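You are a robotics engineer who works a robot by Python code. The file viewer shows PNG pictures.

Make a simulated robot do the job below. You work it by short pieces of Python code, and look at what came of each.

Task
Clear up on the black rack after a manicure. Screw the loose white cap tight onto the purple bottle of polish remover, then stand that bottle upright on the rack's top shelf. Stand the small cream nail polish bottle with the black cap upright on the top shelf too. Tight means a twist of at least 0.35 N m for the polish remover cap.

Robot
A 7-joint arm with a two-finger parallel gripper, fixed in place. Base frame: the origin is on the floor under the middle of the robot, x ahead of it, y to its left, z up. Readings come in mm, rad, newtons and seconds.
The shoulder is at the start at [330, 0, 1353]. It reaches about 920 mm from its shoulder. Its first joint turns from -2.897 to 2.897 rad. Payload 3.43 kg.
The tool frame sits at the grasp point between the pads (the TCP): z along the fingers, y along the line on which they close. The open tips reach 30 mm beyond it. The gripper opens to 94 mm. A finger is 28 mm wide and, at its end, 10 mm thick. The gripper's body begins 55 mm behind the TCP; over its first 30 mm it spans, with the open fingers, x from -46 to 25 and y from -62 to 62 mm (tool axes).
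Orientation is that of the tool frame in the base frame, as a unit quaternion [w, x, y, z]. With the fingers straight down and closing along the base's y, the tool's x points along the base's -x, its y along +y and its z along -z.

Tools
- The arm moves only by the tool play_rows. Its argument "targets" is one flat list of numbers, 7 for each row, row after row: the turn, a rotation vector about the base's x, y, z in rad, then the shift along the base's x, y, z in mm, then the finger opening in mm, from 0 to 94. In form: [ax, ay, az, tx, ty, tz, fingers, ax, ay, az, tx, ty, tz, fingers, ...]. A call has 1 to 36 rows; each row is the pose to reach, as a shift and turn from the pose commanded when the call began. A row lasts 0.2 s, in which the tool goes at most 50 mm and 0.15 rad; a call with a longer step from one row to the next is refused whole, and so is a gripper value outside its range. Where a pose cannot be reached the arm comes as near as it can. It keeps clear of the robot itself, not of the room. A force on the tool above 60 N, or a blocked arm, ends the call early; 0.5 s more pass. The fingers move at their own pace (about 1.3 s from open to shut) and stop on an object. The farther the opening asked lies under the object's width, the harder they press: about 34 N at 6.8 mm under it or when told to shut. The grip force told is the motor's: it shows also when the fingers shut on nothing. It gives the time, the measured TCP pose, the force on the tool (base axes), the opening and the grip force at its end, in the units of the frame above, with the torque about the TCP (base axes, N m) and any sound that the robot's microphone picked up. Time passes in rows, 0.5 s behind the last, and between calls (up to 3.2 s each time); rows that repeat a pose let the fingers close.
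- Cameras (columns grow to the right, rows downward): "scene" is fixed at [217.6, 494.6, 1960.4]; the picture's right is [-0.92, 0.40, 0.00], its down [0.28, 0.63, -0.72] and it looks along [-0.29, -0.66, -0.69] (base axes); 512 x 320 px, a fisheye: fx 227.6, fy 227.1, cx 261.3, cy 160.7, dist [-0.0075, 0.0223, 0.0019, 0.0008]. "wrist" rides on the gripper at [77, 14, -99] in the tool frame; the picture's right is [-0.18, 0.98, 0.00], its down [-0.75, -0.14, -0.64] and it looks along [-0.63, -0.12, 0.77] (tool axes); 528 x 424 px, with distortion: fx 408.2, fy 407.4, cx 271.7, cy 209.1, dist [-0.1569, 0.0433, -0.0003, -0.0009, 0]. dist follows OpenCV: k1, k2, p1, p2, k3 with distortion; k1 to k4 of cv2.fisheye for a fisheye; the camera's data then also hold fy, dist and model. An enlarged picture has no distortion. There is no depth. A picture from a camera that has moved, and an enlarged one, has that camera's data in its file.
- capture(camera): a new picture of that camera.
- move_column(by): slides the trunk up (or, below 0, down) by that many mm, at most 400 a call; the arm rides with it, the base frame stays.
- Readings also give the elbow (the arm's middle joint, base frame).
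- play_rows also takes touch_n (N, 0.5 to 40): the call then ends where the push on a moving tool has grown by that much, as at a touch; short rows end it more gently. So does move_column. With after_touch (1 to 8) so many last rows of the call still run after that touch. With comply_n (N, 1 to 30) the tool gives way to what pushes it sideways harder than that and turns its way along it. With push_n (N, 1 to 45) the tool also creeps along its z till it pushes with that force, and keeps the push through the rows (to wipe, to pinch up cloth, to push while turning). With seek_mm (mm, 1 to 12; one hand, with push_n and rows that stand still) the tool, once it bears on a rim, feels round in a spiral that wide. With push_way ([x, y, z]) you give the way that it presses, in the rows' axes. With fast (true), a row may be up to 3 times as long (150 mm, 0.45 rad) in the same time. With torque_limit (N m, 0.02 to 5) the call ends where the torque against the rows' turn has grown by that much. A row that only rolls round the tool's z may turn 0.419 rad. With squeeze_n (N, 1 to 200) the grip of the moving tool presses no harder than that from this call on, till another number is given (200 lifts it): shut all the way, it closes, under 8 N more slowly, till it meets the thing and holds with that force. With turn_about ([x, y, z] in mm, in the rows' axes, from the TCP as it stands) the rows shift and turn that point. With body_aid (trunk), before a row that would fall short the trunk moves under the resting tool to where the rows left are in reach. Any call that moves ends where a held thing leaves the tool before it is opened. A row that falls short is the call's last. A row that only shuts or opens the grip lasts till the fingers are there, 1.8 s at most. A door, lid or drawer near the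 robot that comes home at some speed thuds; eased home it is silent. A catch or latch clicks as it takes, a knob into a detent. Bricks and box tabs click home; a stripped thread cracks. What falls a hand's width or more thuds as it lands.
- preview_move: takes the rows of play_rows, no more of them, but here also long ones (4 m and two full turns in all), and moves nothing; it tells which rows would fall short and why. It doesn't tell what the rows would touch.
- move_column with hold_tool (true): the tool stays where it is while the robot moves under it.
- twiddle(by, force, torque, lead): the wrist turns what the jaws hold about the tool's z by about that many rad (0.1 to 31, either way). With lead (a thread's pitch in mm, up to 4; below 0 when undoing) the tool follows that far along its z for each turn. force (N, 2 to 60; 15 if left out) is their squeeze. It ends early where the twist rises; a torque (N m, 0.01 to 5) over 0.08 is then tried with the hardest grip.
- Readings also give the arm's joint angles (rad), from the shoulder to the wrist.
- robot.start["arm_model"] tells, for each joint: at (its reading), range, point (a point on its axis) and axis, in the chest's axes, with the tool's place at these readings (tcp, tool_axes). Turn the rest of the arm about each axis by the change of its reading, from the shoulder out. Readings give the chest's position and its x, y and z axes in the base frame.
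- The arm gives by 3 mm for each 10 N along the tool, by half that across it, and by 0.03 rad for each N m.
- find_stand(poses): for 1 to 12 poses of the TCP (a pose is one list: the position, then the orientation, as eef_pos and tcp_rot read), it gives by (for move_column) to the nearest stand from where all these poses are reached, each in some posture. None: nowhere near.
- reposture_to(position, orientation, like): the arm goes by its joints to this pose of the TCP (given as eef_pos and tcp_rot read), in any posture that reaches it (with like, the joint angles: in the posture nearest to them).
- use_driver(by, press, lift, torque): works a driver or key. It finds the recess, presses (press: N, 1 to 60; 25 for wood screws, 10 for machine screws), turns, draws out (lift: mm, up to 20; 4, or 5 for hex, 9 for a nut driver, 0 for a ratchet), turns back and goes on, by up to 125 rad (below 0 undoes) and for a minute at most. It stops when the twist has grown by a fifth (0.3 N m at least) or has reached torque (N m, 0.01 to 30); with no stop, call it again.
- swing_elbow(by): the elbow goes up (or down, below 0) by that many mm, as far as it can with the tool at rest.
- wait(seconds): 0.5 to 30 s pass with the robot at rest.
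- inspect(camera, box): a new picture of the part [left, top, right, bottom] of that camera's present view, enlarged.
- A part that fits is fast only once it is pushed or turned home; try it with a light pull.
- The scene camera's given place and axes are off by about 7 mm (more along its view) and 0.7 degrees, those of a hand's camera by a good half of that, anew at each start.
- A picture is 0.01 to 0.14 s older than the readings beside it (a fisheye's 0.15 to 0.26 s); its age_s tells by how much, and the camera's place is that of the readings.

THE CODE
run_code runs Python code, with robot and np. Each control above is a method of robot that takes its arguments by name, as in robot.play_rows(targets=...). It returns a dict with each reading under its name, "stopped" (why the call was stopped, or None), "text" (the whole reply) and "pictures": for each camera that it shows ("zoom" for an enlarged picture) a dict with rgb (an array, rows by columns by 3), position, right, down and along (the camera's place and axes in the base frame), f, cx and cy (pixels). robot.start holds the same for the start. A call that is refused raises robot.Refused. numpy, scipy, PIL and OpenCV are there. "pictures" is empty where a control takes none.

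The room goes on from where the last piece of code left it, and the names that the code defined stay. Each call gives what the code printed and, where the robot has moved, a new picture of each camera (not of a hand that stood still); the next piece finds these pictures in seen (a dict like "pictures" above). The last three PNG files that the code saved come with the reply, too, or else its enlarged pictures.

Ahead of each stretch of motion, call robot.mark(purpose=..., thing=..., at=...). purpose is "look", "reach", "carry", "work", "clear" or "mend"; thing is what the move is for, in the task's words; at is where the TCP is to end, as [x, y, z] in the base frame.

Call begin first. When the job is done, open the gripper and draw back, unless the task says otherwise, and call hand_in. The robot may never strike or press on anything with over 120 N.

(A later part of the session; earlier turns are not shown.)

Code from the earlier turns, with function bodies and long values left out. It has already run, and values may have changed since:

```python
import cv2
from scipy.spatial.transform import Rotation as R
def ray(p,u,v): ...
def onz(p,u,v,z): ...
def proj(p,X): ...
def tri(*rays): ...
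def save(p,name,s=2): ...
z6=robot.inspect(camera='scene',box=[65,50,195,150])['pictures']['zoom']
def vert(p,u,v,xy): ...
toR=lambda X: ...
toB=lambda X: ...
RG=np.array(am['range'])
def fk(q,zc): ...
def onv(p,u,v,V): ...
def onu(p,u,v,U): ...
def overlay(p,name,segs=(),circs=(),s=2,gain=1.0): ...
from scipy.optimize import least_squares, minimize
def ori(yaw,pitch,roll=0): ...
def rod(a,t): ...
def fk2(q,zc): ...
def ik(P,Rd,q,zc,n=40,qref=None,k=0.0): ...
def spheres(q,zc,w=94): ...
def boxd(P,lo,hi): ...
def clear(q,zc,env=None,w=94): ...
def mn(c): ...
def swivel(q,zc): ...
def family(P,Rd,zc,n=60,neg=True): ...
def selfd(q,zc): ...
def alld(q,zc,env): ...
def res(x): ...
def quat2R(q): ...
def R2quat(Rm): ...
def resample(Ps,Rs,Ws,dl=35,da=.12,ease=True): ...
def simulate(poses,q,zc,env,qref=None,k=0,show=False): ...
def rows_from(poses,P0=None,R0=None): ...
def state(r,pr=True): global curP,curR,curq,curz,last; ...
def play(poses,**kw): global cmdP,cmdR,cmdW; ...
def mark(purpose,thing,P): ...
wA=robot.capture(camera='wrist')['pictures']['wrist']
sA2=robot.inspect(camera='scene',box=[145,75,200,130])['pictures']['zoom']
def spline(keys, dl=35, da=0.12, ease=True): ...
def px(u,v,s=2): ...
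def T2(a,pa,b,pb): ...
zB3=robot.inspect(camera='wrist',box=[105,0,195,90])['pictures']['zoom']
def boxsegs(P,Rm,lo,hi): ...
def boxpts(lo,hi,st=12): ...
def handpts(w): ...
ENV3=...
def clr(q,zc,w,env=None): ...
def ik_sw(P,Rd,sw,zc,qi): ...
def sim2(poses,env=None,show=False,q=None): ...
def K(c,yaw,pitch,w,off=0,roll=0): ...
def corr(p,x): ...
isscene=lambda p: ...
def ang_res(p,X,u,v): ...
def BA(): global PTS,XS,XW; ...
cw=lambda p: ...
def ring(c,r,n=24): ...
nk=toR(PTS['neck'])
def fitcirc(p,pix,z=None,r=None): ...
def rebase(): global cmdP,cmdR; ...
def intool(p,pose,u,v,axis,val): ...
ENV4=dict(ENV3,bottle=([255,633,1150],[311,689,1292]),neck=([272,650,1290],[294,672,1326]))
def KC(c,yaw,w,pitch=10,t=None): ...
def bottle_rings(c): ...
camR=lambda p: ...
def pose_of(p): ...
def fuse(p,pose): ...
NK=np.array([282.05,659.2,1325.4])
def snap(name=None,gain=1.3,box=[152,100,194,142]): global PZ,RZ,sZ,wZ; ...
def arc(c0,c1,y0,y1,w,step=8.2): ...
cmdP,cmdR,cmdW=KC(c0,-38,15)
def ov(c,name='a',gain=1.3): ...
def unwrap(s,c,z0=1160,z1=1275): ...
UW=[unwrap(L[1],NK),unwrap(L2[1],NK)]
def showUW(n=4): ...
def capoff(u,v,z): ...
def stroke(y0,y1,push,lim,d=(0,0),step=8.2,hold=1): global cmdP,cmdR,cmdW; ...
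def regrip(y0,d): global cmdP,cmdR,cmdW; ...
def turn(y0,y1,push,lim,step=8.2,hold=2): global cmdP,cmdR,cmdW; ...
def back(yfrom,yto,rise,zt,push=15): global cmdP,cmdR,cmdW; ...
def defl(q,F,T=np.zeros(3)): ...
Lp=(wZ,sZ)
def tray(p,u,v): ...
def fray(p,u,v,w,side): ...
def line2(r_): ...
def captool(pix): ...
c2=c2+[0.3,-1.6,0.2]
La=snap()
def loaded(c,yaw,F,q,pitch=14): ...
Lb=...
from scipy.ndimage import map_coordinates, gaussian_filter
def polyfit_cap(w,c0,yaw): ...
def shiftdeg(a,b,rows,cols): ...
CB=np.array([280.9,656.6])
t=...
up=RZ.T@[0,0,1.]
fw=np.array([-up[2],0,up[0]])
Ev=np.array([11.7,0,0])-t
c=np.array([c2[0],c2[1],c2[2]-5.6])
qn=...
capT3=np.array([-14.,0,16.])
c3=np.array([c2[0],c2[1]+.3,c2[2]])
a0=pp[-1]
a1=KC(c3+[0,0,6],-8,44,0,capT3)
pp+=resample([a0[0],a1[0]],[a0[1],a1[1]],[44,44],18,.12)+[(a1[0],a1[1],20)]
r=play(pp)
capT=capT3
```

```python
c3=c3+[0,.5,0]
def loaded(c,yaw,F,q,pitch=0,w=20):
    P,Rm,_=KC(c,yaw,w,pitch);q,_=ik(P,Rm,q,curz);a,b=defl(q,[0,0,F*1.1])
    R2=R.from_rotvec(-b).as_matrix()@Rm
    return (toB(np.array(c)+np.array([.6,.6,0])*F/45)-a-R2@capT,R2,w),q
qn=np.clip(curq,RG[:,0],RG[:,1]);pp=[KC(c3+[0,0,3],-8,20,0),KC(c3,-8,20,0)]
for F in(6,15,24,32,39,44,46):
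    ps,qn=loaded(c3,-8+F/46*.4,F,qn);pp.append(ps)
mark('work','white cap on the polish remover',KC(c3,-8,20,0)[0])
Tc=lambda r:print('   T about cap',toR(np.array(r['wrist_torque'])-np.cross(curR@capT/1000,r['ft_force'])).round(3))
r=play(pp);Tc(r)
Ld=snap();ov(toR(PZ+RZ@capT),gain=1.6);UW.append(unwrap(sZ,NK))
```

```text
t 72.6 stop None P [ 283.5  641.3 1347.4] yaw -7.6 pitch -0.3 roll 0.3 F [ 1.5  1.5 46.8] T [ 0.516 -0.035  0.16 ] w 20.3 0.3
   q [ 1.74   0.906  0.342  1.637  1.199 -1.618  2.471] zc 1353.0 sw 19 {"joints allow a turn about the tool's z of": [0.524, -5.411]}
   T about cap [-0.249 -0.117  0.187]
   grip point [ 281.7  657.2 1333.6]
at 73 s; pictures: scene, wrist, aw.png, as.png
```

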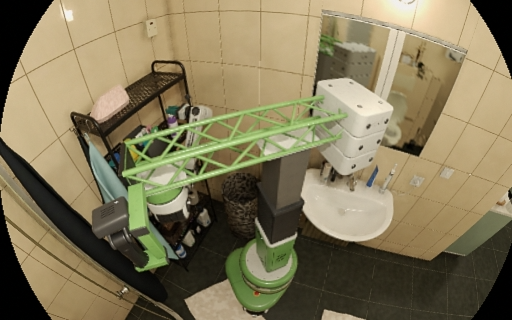

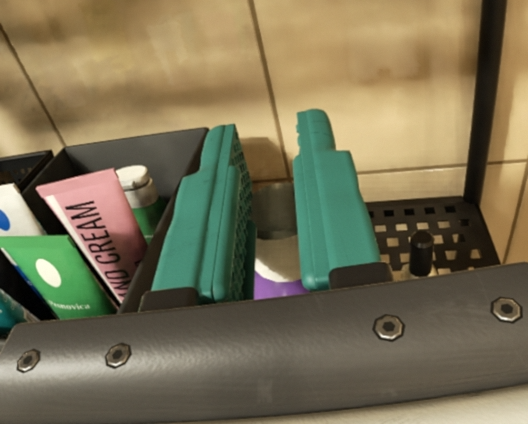

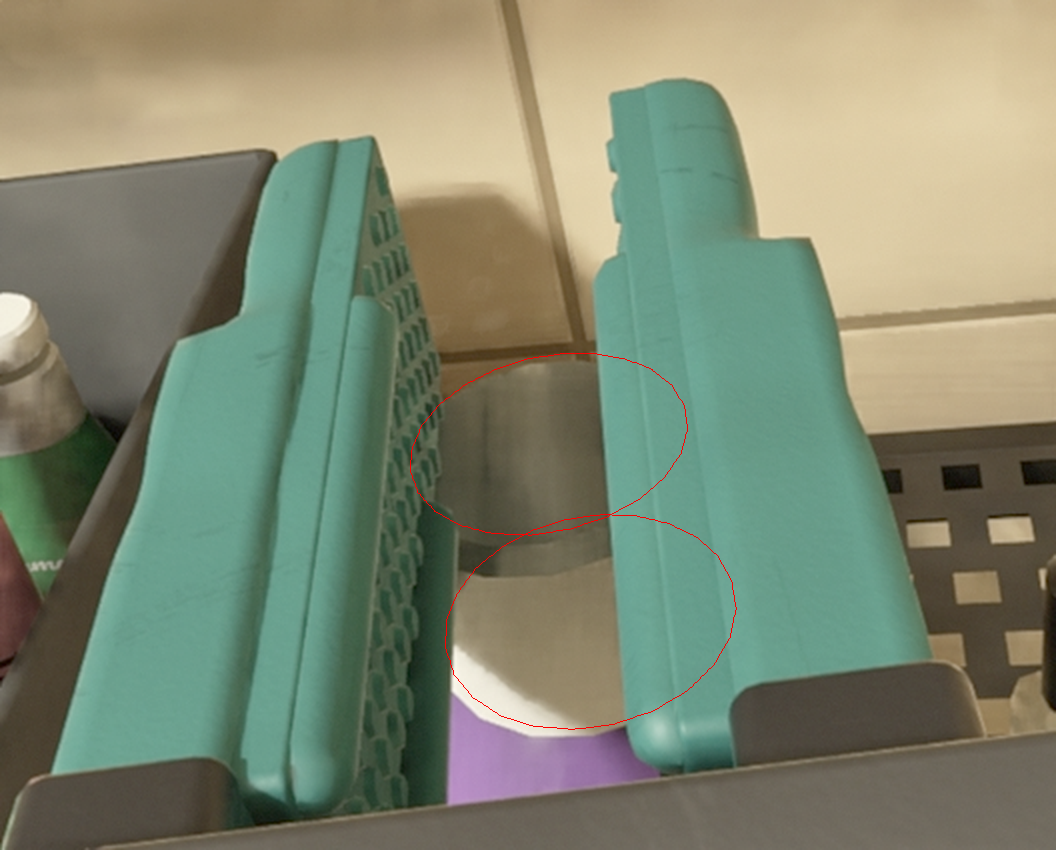

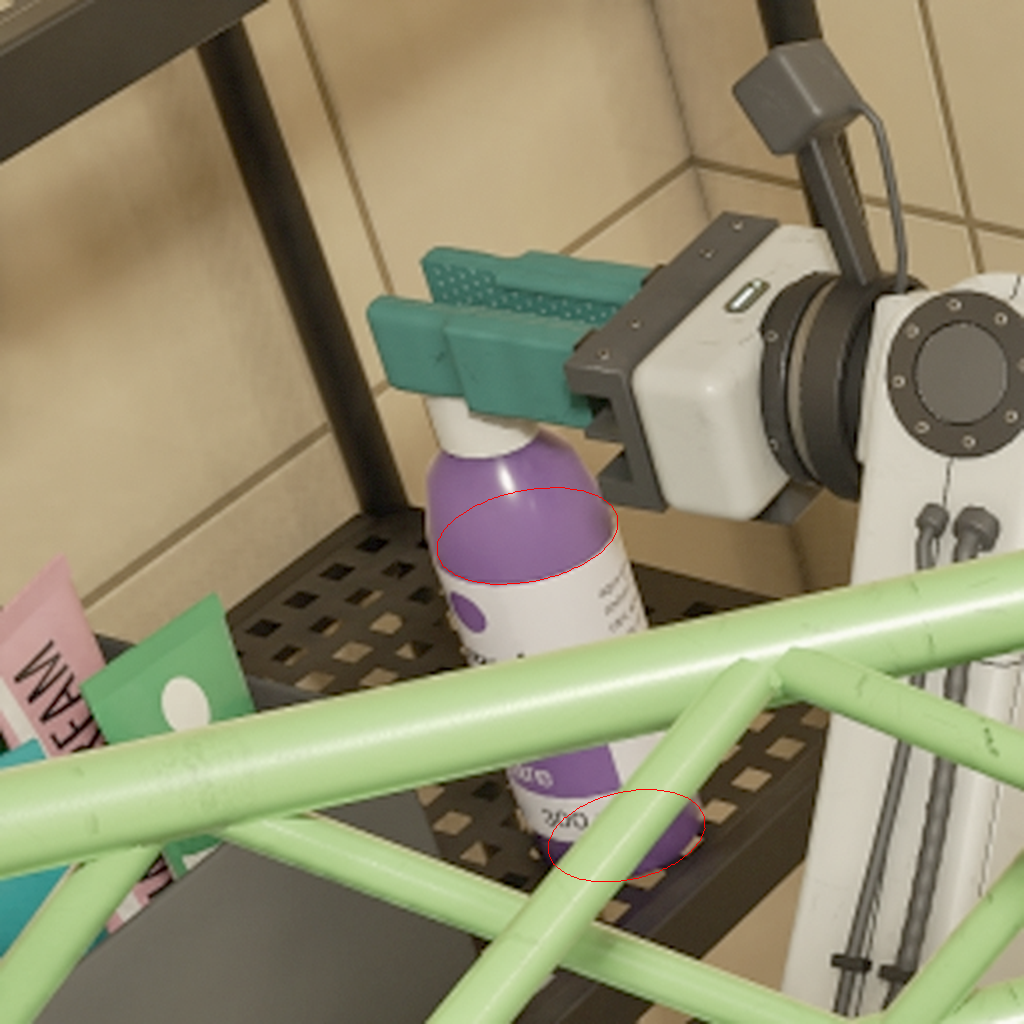

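```python
pp=[]
for y in np.arange(-6,4.1,2.):
    ps,qn=loaded(c3,y,46,qn,pitch=.3);pp.append(ps)
mark('work','white cap on the polish remover',KC(c3,4,20,0)[0])
r=play(pp,torque_limit=0.45);Tc(r)
Le=snap();ov(toR(PZ+RZ@capT),gain=1.6);UW.append(unwrap(sZ,NK));showUW(2)
print('bottle turned',shiftdeg(unwrap(Ld[1],CB),unwrap(Le[1],CB),(145,170),(220,300)))
```

```text
t 75.1 stop None P [ 281.2  640.1 1348. ] yaw 3.4 pitch 0.0 roll -0.0 F [ 2.   0.1 46.5] T [ 0.502 -0.092  0.41 ] w 20.1 0.8
   q [ 1.696  0.826  0.314  1.798  1.028 -1.492  2.562] zc 1352.9 sw 18 {"joints allow a turn about the tool's z of": [1.745, -5.76]}
   T about cap [-0.243 -0.02   0.441]
   grip point [ 282.3  656.3 1334.6]
bottle turned (np.float64(3.25), np.float32(1.0))
at 75 s; pictures: scene, wrist, aw.png, as.png, u.png
```

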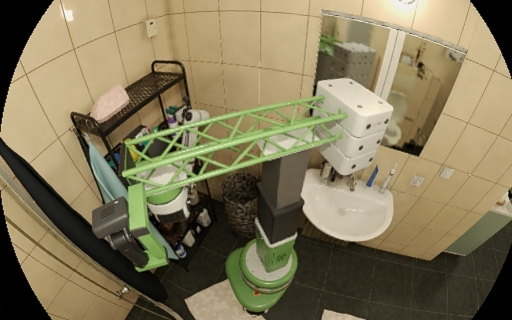

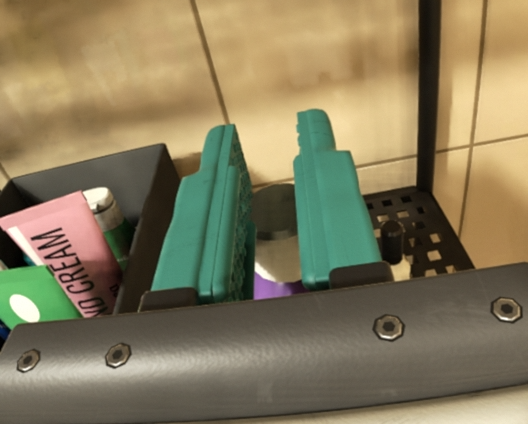

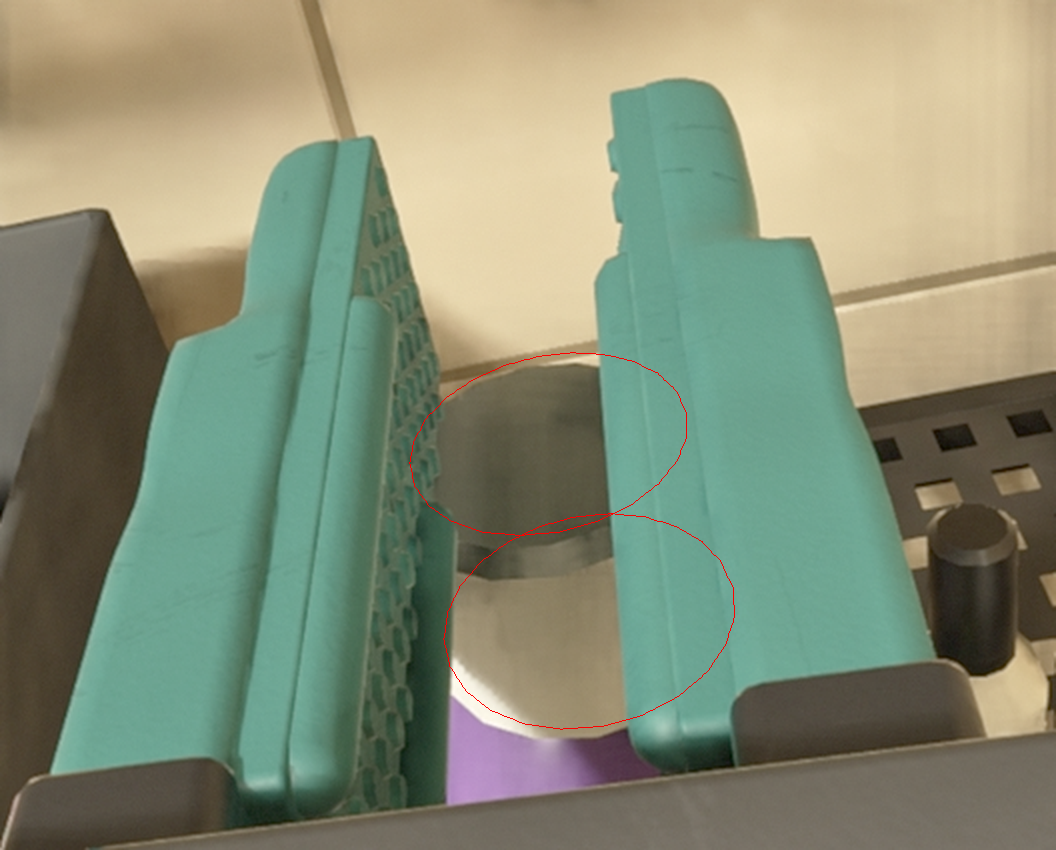

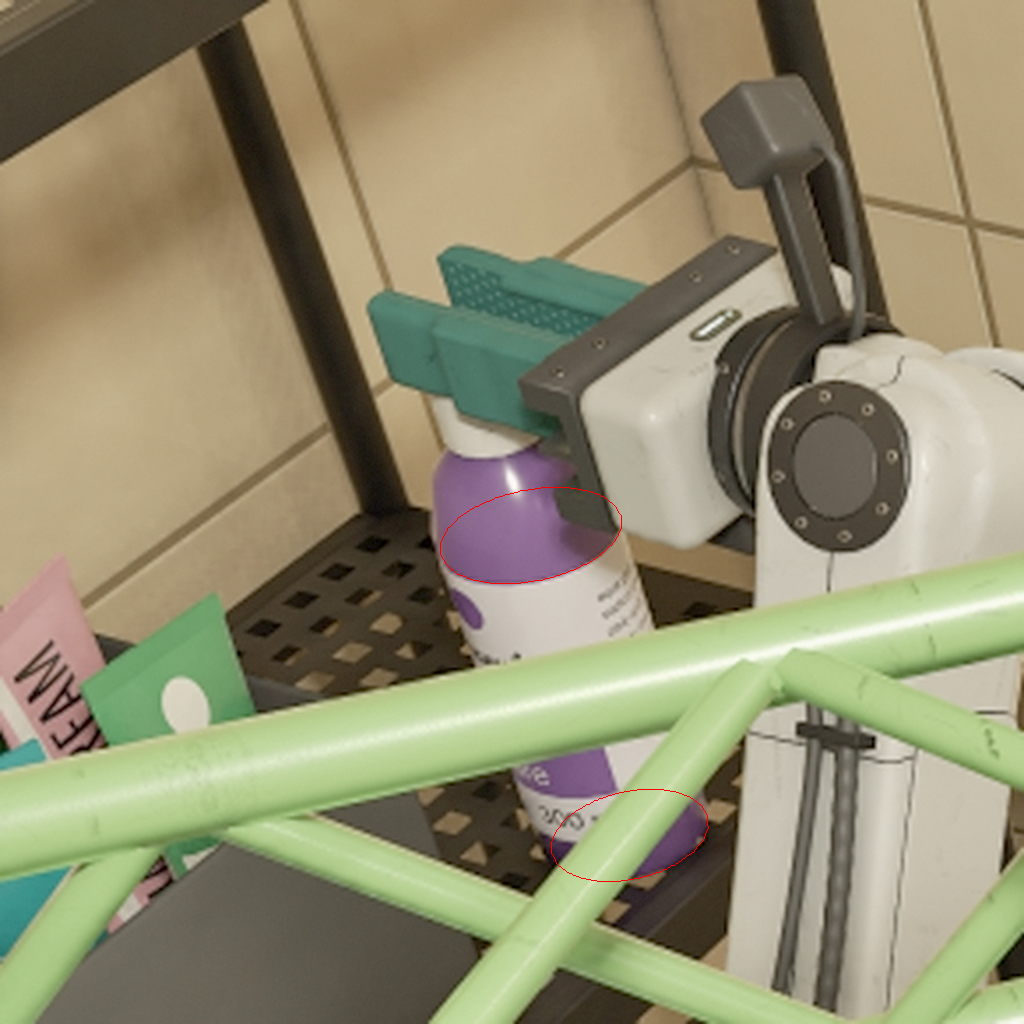

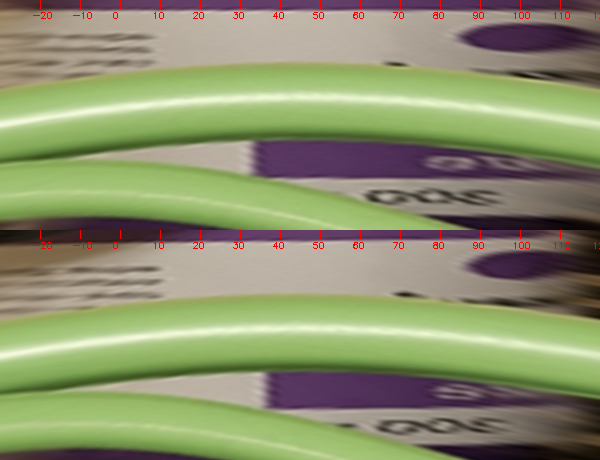

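```python
print([onv(cw(wA),*px(*a),617.5).round(1) for a in[(300,108),(600,290),(800,415),(300,222),(800,522)]])
print('scene edge',[onv(cw(sA2),*px(*a),617.5).round(1) for a in[(0,490),(300,322),(700,95)]])
print('bag',[toR(onz(cw(z6),*px(*a),1513)).round() for a in[(637,607),(430,706),(770,446),(945,480)]])
pp=[]
for F in(36,24,12,4,0):
    ps,qn=loaded(c3,4-.5*(1-F/46),F,qn,pitch=.3*F/46);pp.append(ps)
capT4=np.array([6.,0,14.])
pp+=[KC(c3+[0,0,3],3.5,20,0),KC(c3+[0,0,3],3.5,46,0)]
a0=pp[-1];a1=KC(c3+[.5,-.8,0],8,46,0,capT4)
pp+=resample([a0[0],a1[0]],[a0[1],a1[1]],[46,46],14,.12)
mark('reach','purple bottle of polish remover',a1[0])
r=play(pp);capT=capT4
Lf=snap();ov(toR(PZ+RZ@capT))
```

```text
[array([  41.9,  617.5, 1514.2]), array([ 130.7,  617.5, 1514.7]), array([ 196.8,  617.5, 1515.4]), array([  54.7,  617.5, 1488.2]), array([ 219. ,  617.5, 1488.5])]
scene edge [array([  87.3,  617.5, 1516.5]), array([ 207. ,  617.5, 1515.1]), array([ 404.6,  617.5, 1513.6])]
bag [array([  67.,  695., 1513.]), array([-114.,  712., 1513.]), array([ 421.,  873., 1513.]), array([ 413.,  622., 1513.])]
t 77.9 stop None P [ 279.2  641.7 1327.8] yaw 7.9 pitch -0.0 roll -0.0 F [-0.1 -0.3 -0.4] T [-0.021 -0.007  0.   ] w 46.1 0.0
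   q [ 1.648  0.763  0.328  1.857  0.939 -1.429  2.569] zc 1353.5 sw 18 {"joints allow a turn about the tool's z of": [1.92, -5.934]}
   grip point [ 281.4  656.1 1334. ]
at 78 s; pictures: scene, wrist, aw.png, as.png
```

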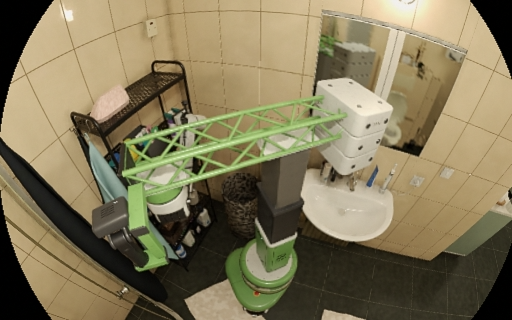

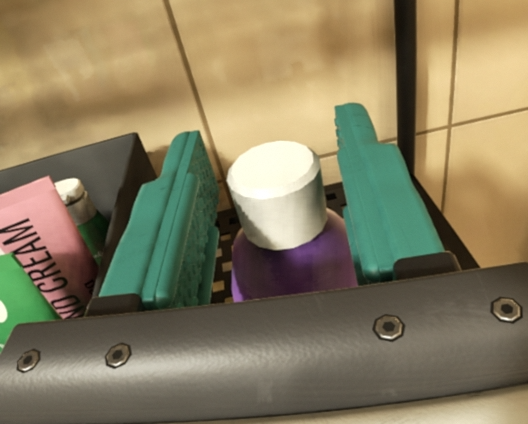

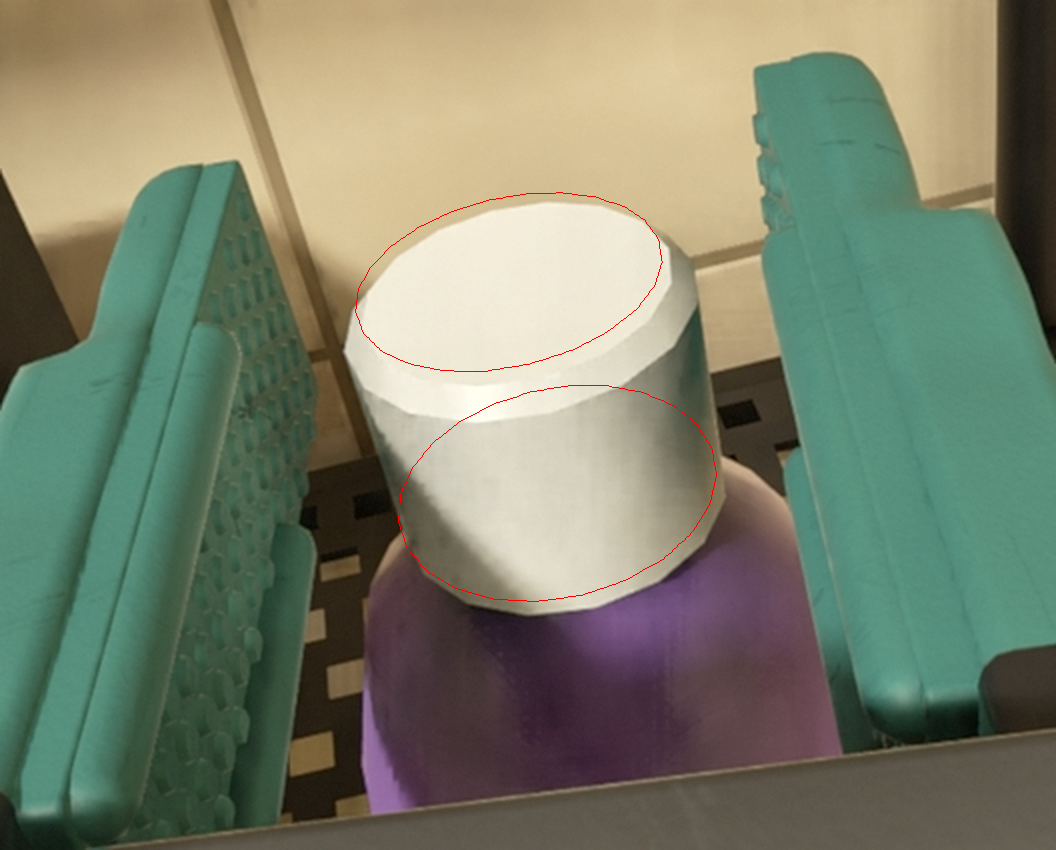

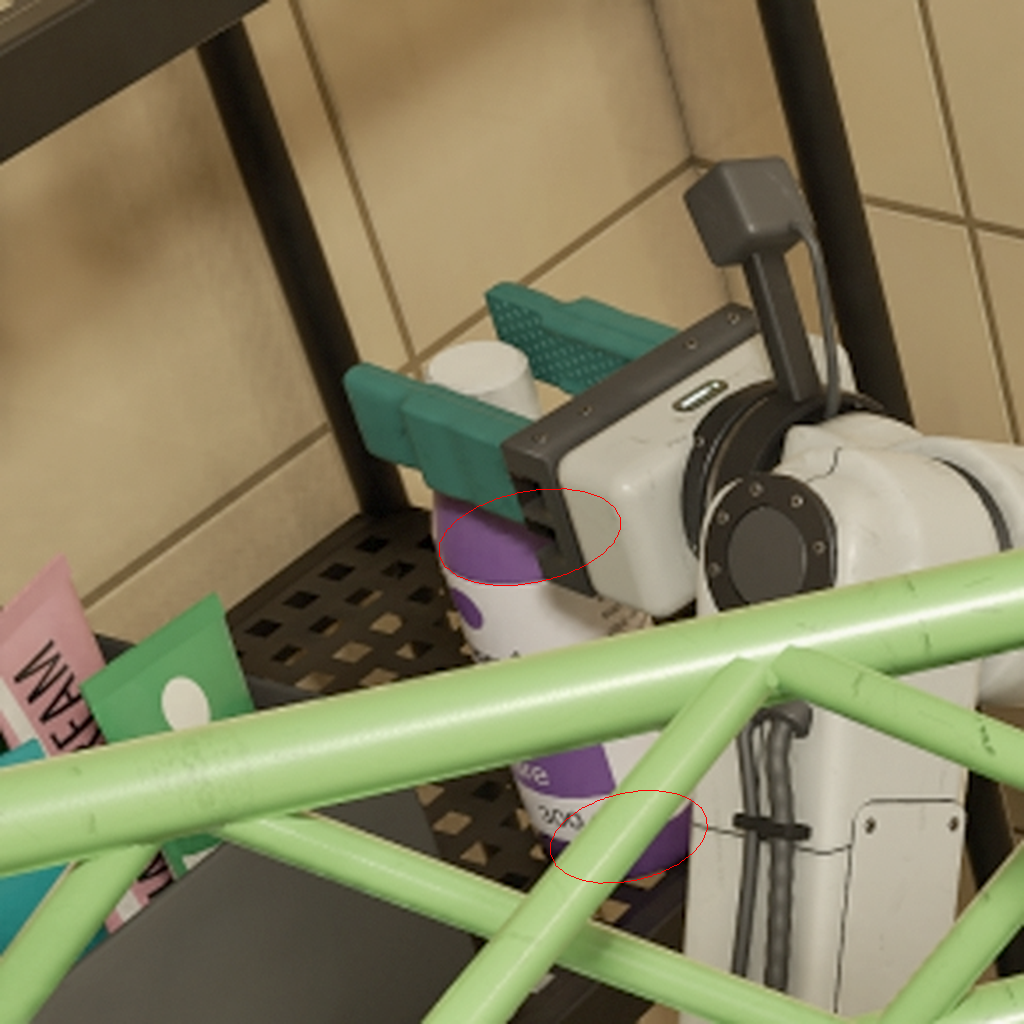

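```python
cs0=c3+[.9,-1.3,0]
keys=[(cs0+[0,-4,14],8),([272,585,1380],11),([258,555,1460],14),([236,552,1640],18),([227,572,1724],20),([220,640,1734],20),([215,705,1722],20),([215,712,1707],20)]
sv=(cmdP.copy(),cmdR.copy(),cmdW)
cmdP,cmdR,cmdW=KC(cs0,8,31,0)
pp=spline([KC(c,y,31,0) for c,y in keys],30,.1)
cmdP,cmdR,cmdW=sv
s=sim2(pp,ENV3,True);pv=robot.preview_move(targets=rows_from(pp))['text'];print(s,pv)
def heldclear(pp,h,r):
    out=[]
    for P,Rm,w in pp:
        c=toR(P+Rm@capT);B=np.array([[c[0]+r*np.cos(a),c[1]+r*np.sin(a),c[2]-z] for a in np.arange(0,6.3,.4) for z in np.linspace(0,h,15)])
        out.append(round(min(boxd(B,lo,hi).min() for lo,hi in ENV3.values())))
    return out
hc=heldclear(pp,183.4,28);print(hc)
if s[3][0]>10 and pv.startswith('every') and min(hc)>4:
    r=play([KC(cs0,8,43,0),KC(cs0,8,15,0)]);zpick=curP[2]
    mark('carry','purple bottle of polish remover',KC([215,712,1698],20,15,0)[0])
    r=play([(a,b,15) for a,b,c in pp])
    Lg=snap('a',box=[125,35,200,110])
```

```text
0 [ 1.66  0.78  0.33  1.86  0.94 -1.45  2.59] [ 281.  638. 1341.] 18 ('box', (52, 'hand')) 0.0
1 [ 1.68  0.79  0.34  1.92  0.94 -1.49  2.63] [ 278.  614. 1356.] 18 ('box', (73, 'hand')) 0.0
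2 [ 1.7   0.78  0.35  1.99  0.95 -1.54  2.67] [ 274.  587. 1364.] 19 ('tubes', (88, 'hand')) 0.0
3 [ 1.72  0.79  0.36  2.05  0.95 -1.59  2.73] [ 267.  566. 1381.] 19 ('top', (89, 'hand')) 0.0
4 [ 1.74  0.83  0.35  2.08  0.93 -1.63  2.78] [ 262.  554. 1406.] 20 ('top', (68, 'hand')) 0.0
5 [ 1.75  0.89  0.34  2.1   0.91 -1.67  2.84] [ 257.  545. 1433.] 21 ('top', (50, 'hand')) 0.0
6 [ 1.76  0.95  0.32  2.1   0.89 -1.7   2.89] [ 254.  541. 1462.] 21 ('top', (41, 'hand')) 0.0
7 [ 1.77  1.01  0.3   2.09  0.87 -1.73  2.93] [ 250.  538. 1490.] 22 ('top', (43, 'hand')) 0.0
8 [ 1.78  1.08  0.28  2.08  0.85 -1.76  2.98] [ 246.  536. 1518.] 22 ('top', (44, 'hand')) 0.0
9 [ 1.77  1.15  0.28  2.05  0.81 -1.79  3.  ] [ 242.  535. 1547.] 24 ('top', (48, 'hand')) 0.0
10 [ 1.73  1.24  0.3   2.02  0.75 -1.84  3.  ] [ 238.  535. 1575.] 27 ('top', (63, 'hand')) 0.0
11 [ 1.71  1.32  0.31  1.97  0.7  -1.87  3.  ] [ 235.  536. 1603.] 30 ('top', (85, 'hand')) 0.0
12 [ 1.69  1.4   0.31  1.92  0.65 -1.89  3.  ] [ 232.  538. 1632.] 32 ('top', (110, 'hand')) 0.0
13 [ 1.68  1.47  0.3   1.86  0.61 -1.89  3.  ] [ 230.  542. 1660.] 33 ('yellow', (118, 'upper')) 0.0
14 [ 1.67  1.54  0.28  1.79  0.56 -1.88  3.  ] [ 227.  547. 1688.] 34 ('yellow', (114, 'upper')) 0.0
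15 [ 1.65  1.61  0.26  1.71  0.52 -1.86  3.  ] [ 223.  556. 1715.] 34 ('yellow', (109, 'upper')) 0.0
16 [ 1.62  1.63  0.23  1.66  0.47 -1.81  3.  ] [ 219.  582. 1724.] 32 ('top', (98, 'upper')) 0.0
17 [ 1.59  1.63  0.2   1.61  0.44 -1.75  3.  ] [ 217.  610. 1727.] 30 ('top', (87, 'fore')) 0.0
18 [ 1.56  1.63  0.17  1.57  0.41 -1.69  3.  ] [ 214.  639. 1728.] 27 ('top', (71, 'fore')) 0.0
19 [ 1.53  1.62  0.15  1.53  0.38 -1.63  3.  ] [ 212.  667. 1724.] 25 ('top', (55, 'fore')) 0.0
20 [ 1.5   1.59  0.13  1.5   0.36 -1.57  3.  ] [ 210.  694. 1714.] 24 ('top', (40, 'fore')) 0.0
21 [ 1.49  1.56  0.13  1.53  0.35 -1.56  3.  ] [ 210.  699. 1701.] 23 ('top', (36, 'fore')) 0.0
(22, array([ 1.49,  1.56,  0.13,  1.53,  0.35, -1.56,  3.  ]), 23, (36, 21, ('top', (36, 'fore')))) every row is in reach
[14, 28, 37, 54, 66, 52, 37, 37, 38, 39, 39, 38, 36, 33, 28, 29, 31, 34, 34, 31, 21, 8]
t 79.1 stop None P [ 280.   642.1 1328.5] yaw 8.1 pitch 0.1 roll -0.0 F [0.8 0.6 1.2] T [ 0.007  0.035 -0.02 ] w 30.9 34.5
   q [ 1.649  0.764  0.328  1.857  0.941 -1.431  2.569] zc 1353.5 sw 18 {"joints allow a turn about the tool's z of": [1.92, -5.934]}
t 84.5 stop None P [ 210.7  698.6 1700.3] yaw 20.0 pitch -0.0 roll -0.0 F [ 0.4 -0.9 -2.6] T [-0.064 -0.007 -0.04 ] w 30.4 34.3
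   q [ 1.271  1.674  0.414  1.463  0.08  -1.611  2.731] zc 1351.5 sw 46 {"joints allow a turn about the tool's z of": [0.698, -6.283]}
   grip point [ 215.7  712.2 1706.4]
at 85 s; pictures: scene, wrist, aw.png, as.png
```

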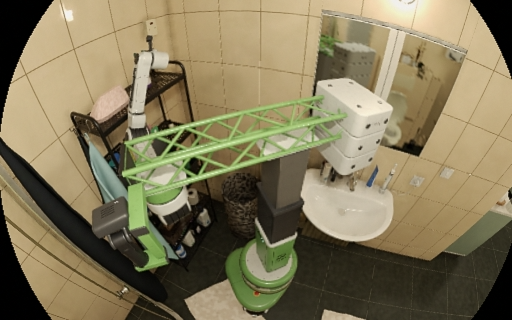

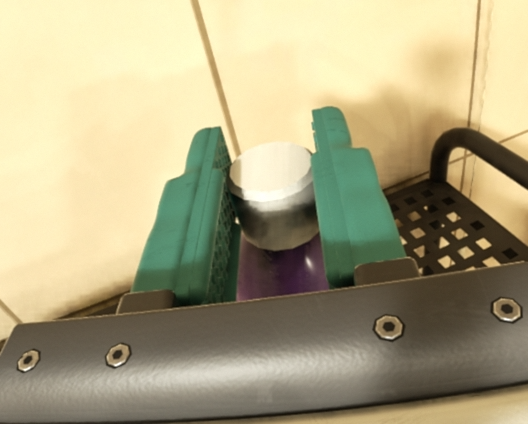

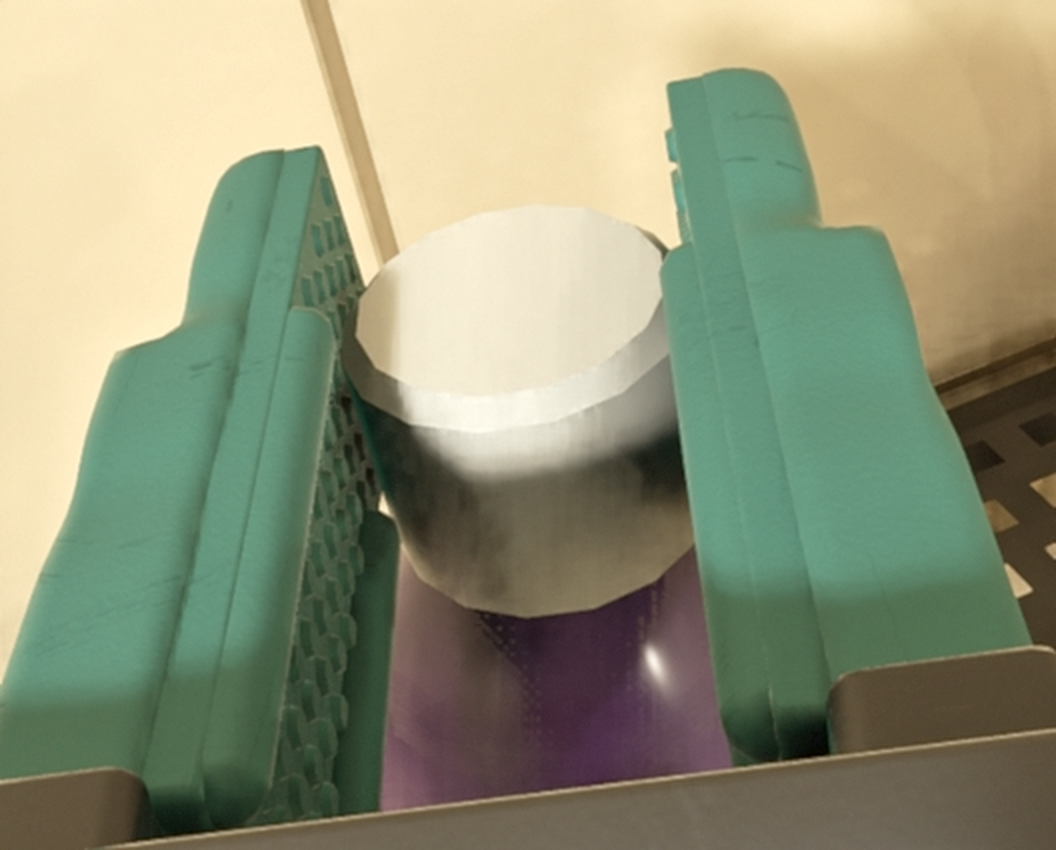

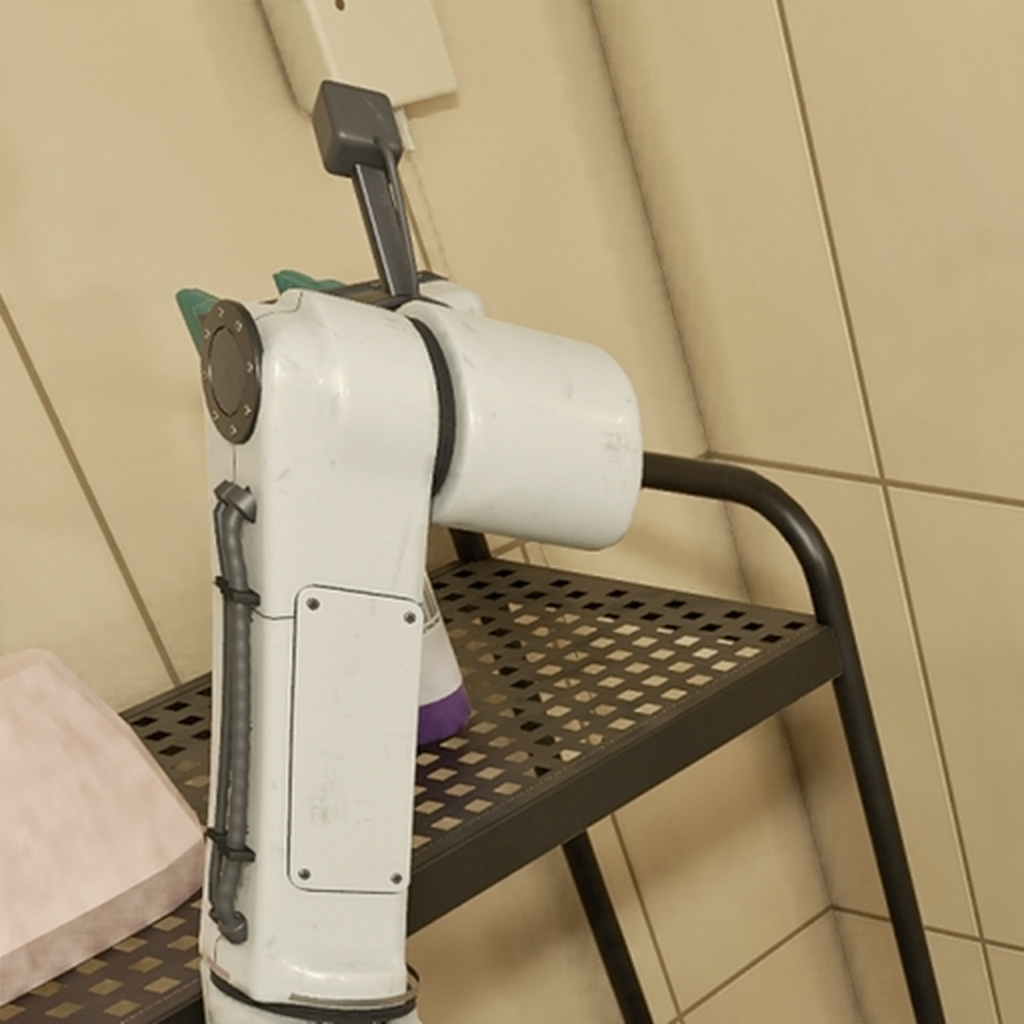

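```python
print(clr(curq,curz,31));C,rr,nm=spheres(curq,curz);print([(n,c.round()) for n,c in zip(nm,C) if n in('upper','fore')])
g=toR(PZ+RZ@capT)+[.0,-1,0]
overlay(sZ,'a.png',ring(g-[0,0,183.4],26)+ring(g-[0,0,168],28)+ring([g[0],g[1],1514.5],26),[(toB(c),42) for n,c in zip(nm,C) if n=='fore'],gain=1.2)
overlay(wZ,'b.png',ring(g,13.45)+ring(g-[0,0,24.3],15.5))
sx=cw(robot.inspect(camera='scene',box=[105,80,185,160])['pictures']['zoom'])
overlay(sx,'c.png',[],[(toB(c),42 if n=='fore' else 60) for n,c in zip(nm,C) if n in('fore','upper')],gain=1.2)
```

```text
{'top': (9, 'fore'), 'mid': (222, 'upper'), 'low': (253, 'upper'), 'postR': (178, 'hand'), 'handleR': (171, 'hand'), 'postL': (51, 'upper'), 'box': (112, 'upper'), 'tubes': (85, 'upper'), 'yellow': (24, 'upper'), 'bag': (43, 'fore'), 'wall': (404, 'hand'), 'col': (289, 'upper')}
[('upper', array([-178.,  328., 1374.])), ('upper', array([-146.,  383., 1386.])), ('upper', array([-113.,  439., 1399.])), ('upper', array([ -81.,  494., 1412.])), ('upper', array([ -49.,  549., 1424.])), ('fore', array([   5.,  565., 1521.])), ('fore', array([  21.,  557., 1562.])), ('fore', array([  37.,  549., 1603.])), ('fore', array([  53.,  541., 1644.])), ('fore', array([  69.,  534., 1685.])), ('fore', array([  85.,  526., 1726.]))]
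at 85 s; pictures: a.png, b.png, c.png
```

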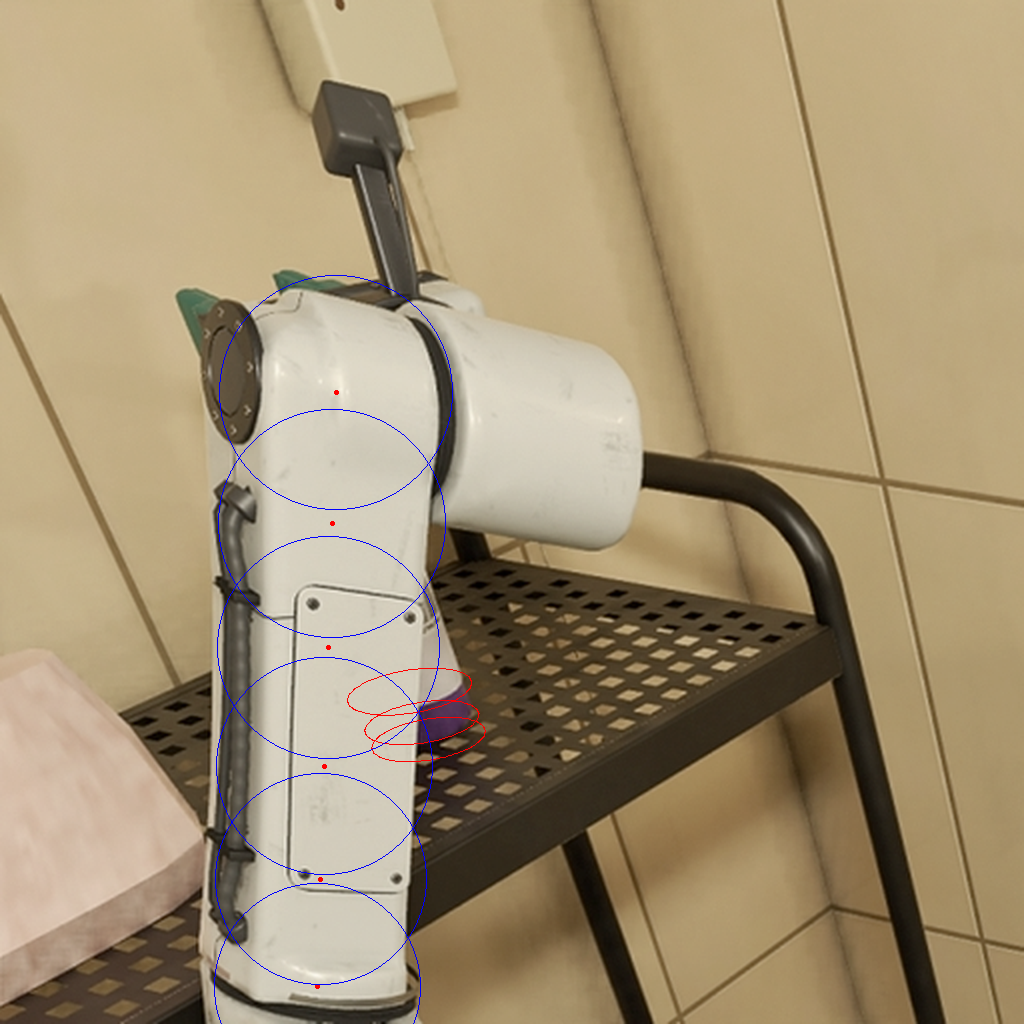

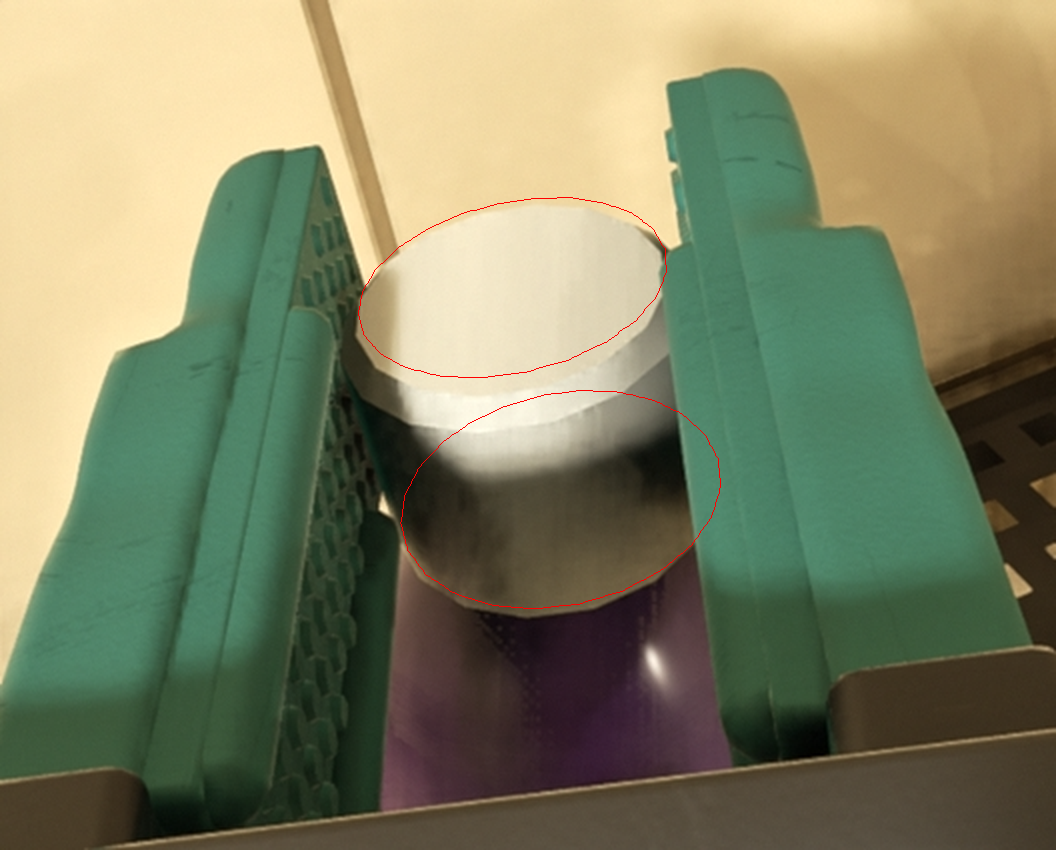

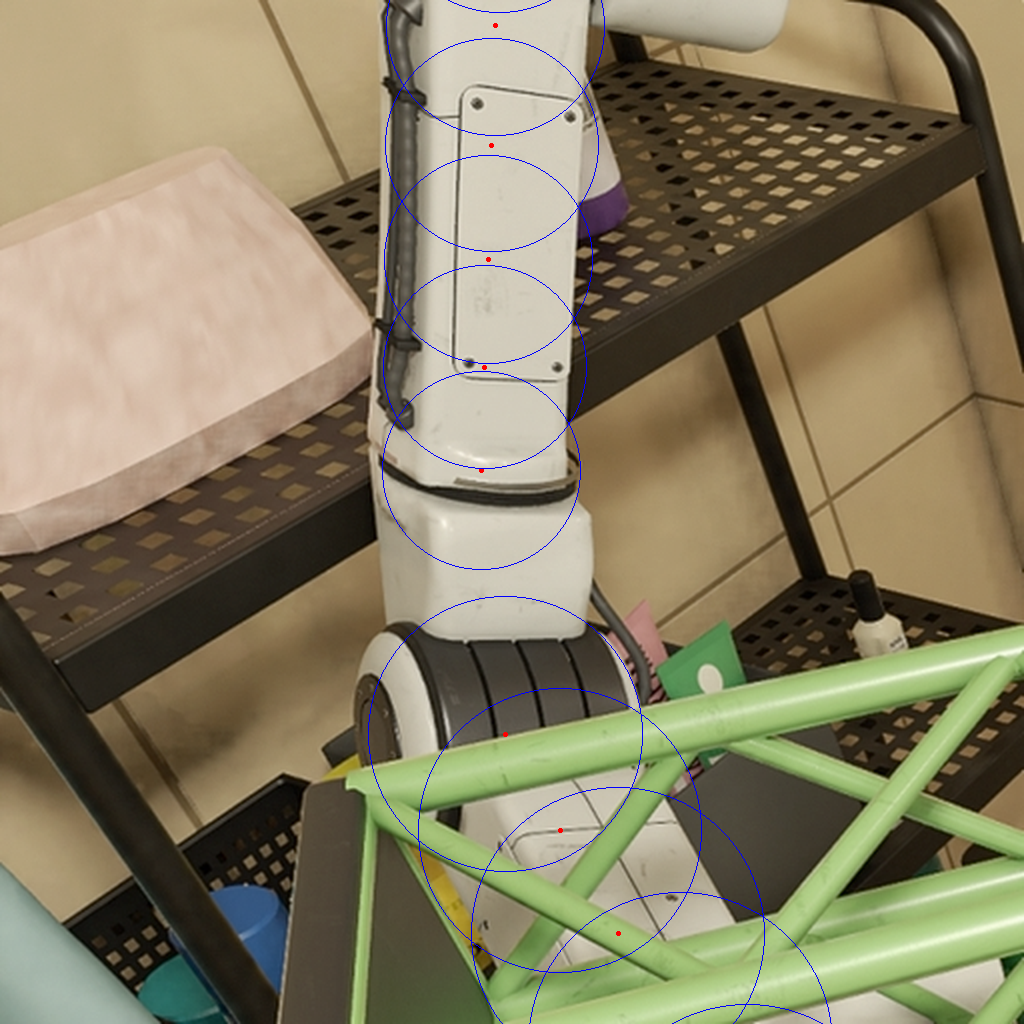

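```python
for c,y in[([215,712,1698],20),([228,692,1698],20),([228,692,1698],14),([235,685,1698],14)]:
    P,Rm,_=KC(c,y,31,0)
    print(c,y,sim2([(P,Rm,31)]),[(sw,mn(clr(ik_sw(P,Rm,sw,curz,curq)[0],curz,31))) for sw in(40,46,52,60)])
```

```text
[215, 712, 1698] 20 (1, array([ 1.26,  1.65,  0.42,  1.49,  0.08, -1.62,  2.73]), 46, (7, 0, ('top', (7, 'fore')))) [(40, ('top', (13, 'fore'))), (46, ('top', (7, 'fore'))), (52, ('top', (4, 'fore'))), (60, ('top', (2, 'upper')))]
[228, 692, 1698] 20 (1, array([ 1.3 ,  1.67,  0.44,  1.5 ,  0.1 , -1.65,  2.71]), 48, (19, 0, ('top', (19, 'fore')))) [(40, ('top', (27, 'fore'))), (46, ('top', (20, 'fore'))), (52, ('top', (16, 'fore'))), (60, ('top', (9, 'upper')))]
[228, 692, 1698] 14 (1, array([ 1.32,  1.69,  0.49,  1.46,  0.2 , -1.7 ,  2.67]), 51, (28, 0, ('top', (28, 'fore')))) [(40, ('top', (39, 'fore'))), (46, ('top', (32, 'fore'))), (52, ('top', (28, 'fore'))), (60, ('top', (18, 'upper')))]
[235, 685, 1698] 14 (1, array([ 1.34,  1.7 ,  0.5 ,  1.45,  0.21, -1.71,  2.66]), 52, (34, 0, ('top', (34, 'fore')))) [(40, ('top', (45, 'fore'))), (46, ('top', (38, 'fore'))), (52, ('top', (34, 'fore'))), (60, ('top', (22, 'upper')))]
at 85 s; pictures: none, as the robot has not moved
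```

```python
mark('carry','purple bottle of polish remover',KC([222,692,1698],14,15,0)[0])
pp=[KC([217,706,1706.5],18,15,0),KC([221,695,1705],15,15,0),KC([222,692,1703],14,15,0)]
r=play(pp);print(mn(clr(curq,curz,31)))
r=play([KC([222,692,z],14,15,0) for z in(1701,1699.5,1698.3,1697.2,1696.2,1695.2)],touch_n=3.5)
Lh=snap('a',box=[125,35,200,110])
```

```text
t 85.6 stop None P [ 217.9  676.2 1697.2] yaw 13.9 pitch 0.4 roll 0.1 F [ 0.2 -0.5 -3.8] T [-0.057  0.014 -0.01 ] w 30.4 33.8
   q [ 1.311  1.709  0.489  1.459  0.185 -1.714  2.676] zc 1351.6 sw 51 {"joints allow a turn about the tool's z of": [0.698, -6.283]}
('top', (29, 'fore'))
t 87.0 stop stopped in row 5: the force on the tool changed by as much as was asked; the commanded pose now lies on the row's line, as far along as the tool got P [ 218.5  677.8 1694.9] yaw 13.9 pitch 0.3 roll 0.1 F [-0.1  0.7 -1.9] T [-0.007  0.035  0.05 ] w 30.4 34.1
   q [ 1.309  1.702  0.492  1.466  0.183 -1.716  2.67 ] zc 1351.5 sw 51 {"joints allow a turn about the tool's z of": [0.698, -6.283], 'stopped in row 5': "the force on the tool changed by as much as was asked; the commanded pose now lies on the row's line, as far along as the tool got"}
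   grip point [ 221.3  691.3 1700.7]
at 87 s; pictures: scene, wrist, aw.png, as.png
```

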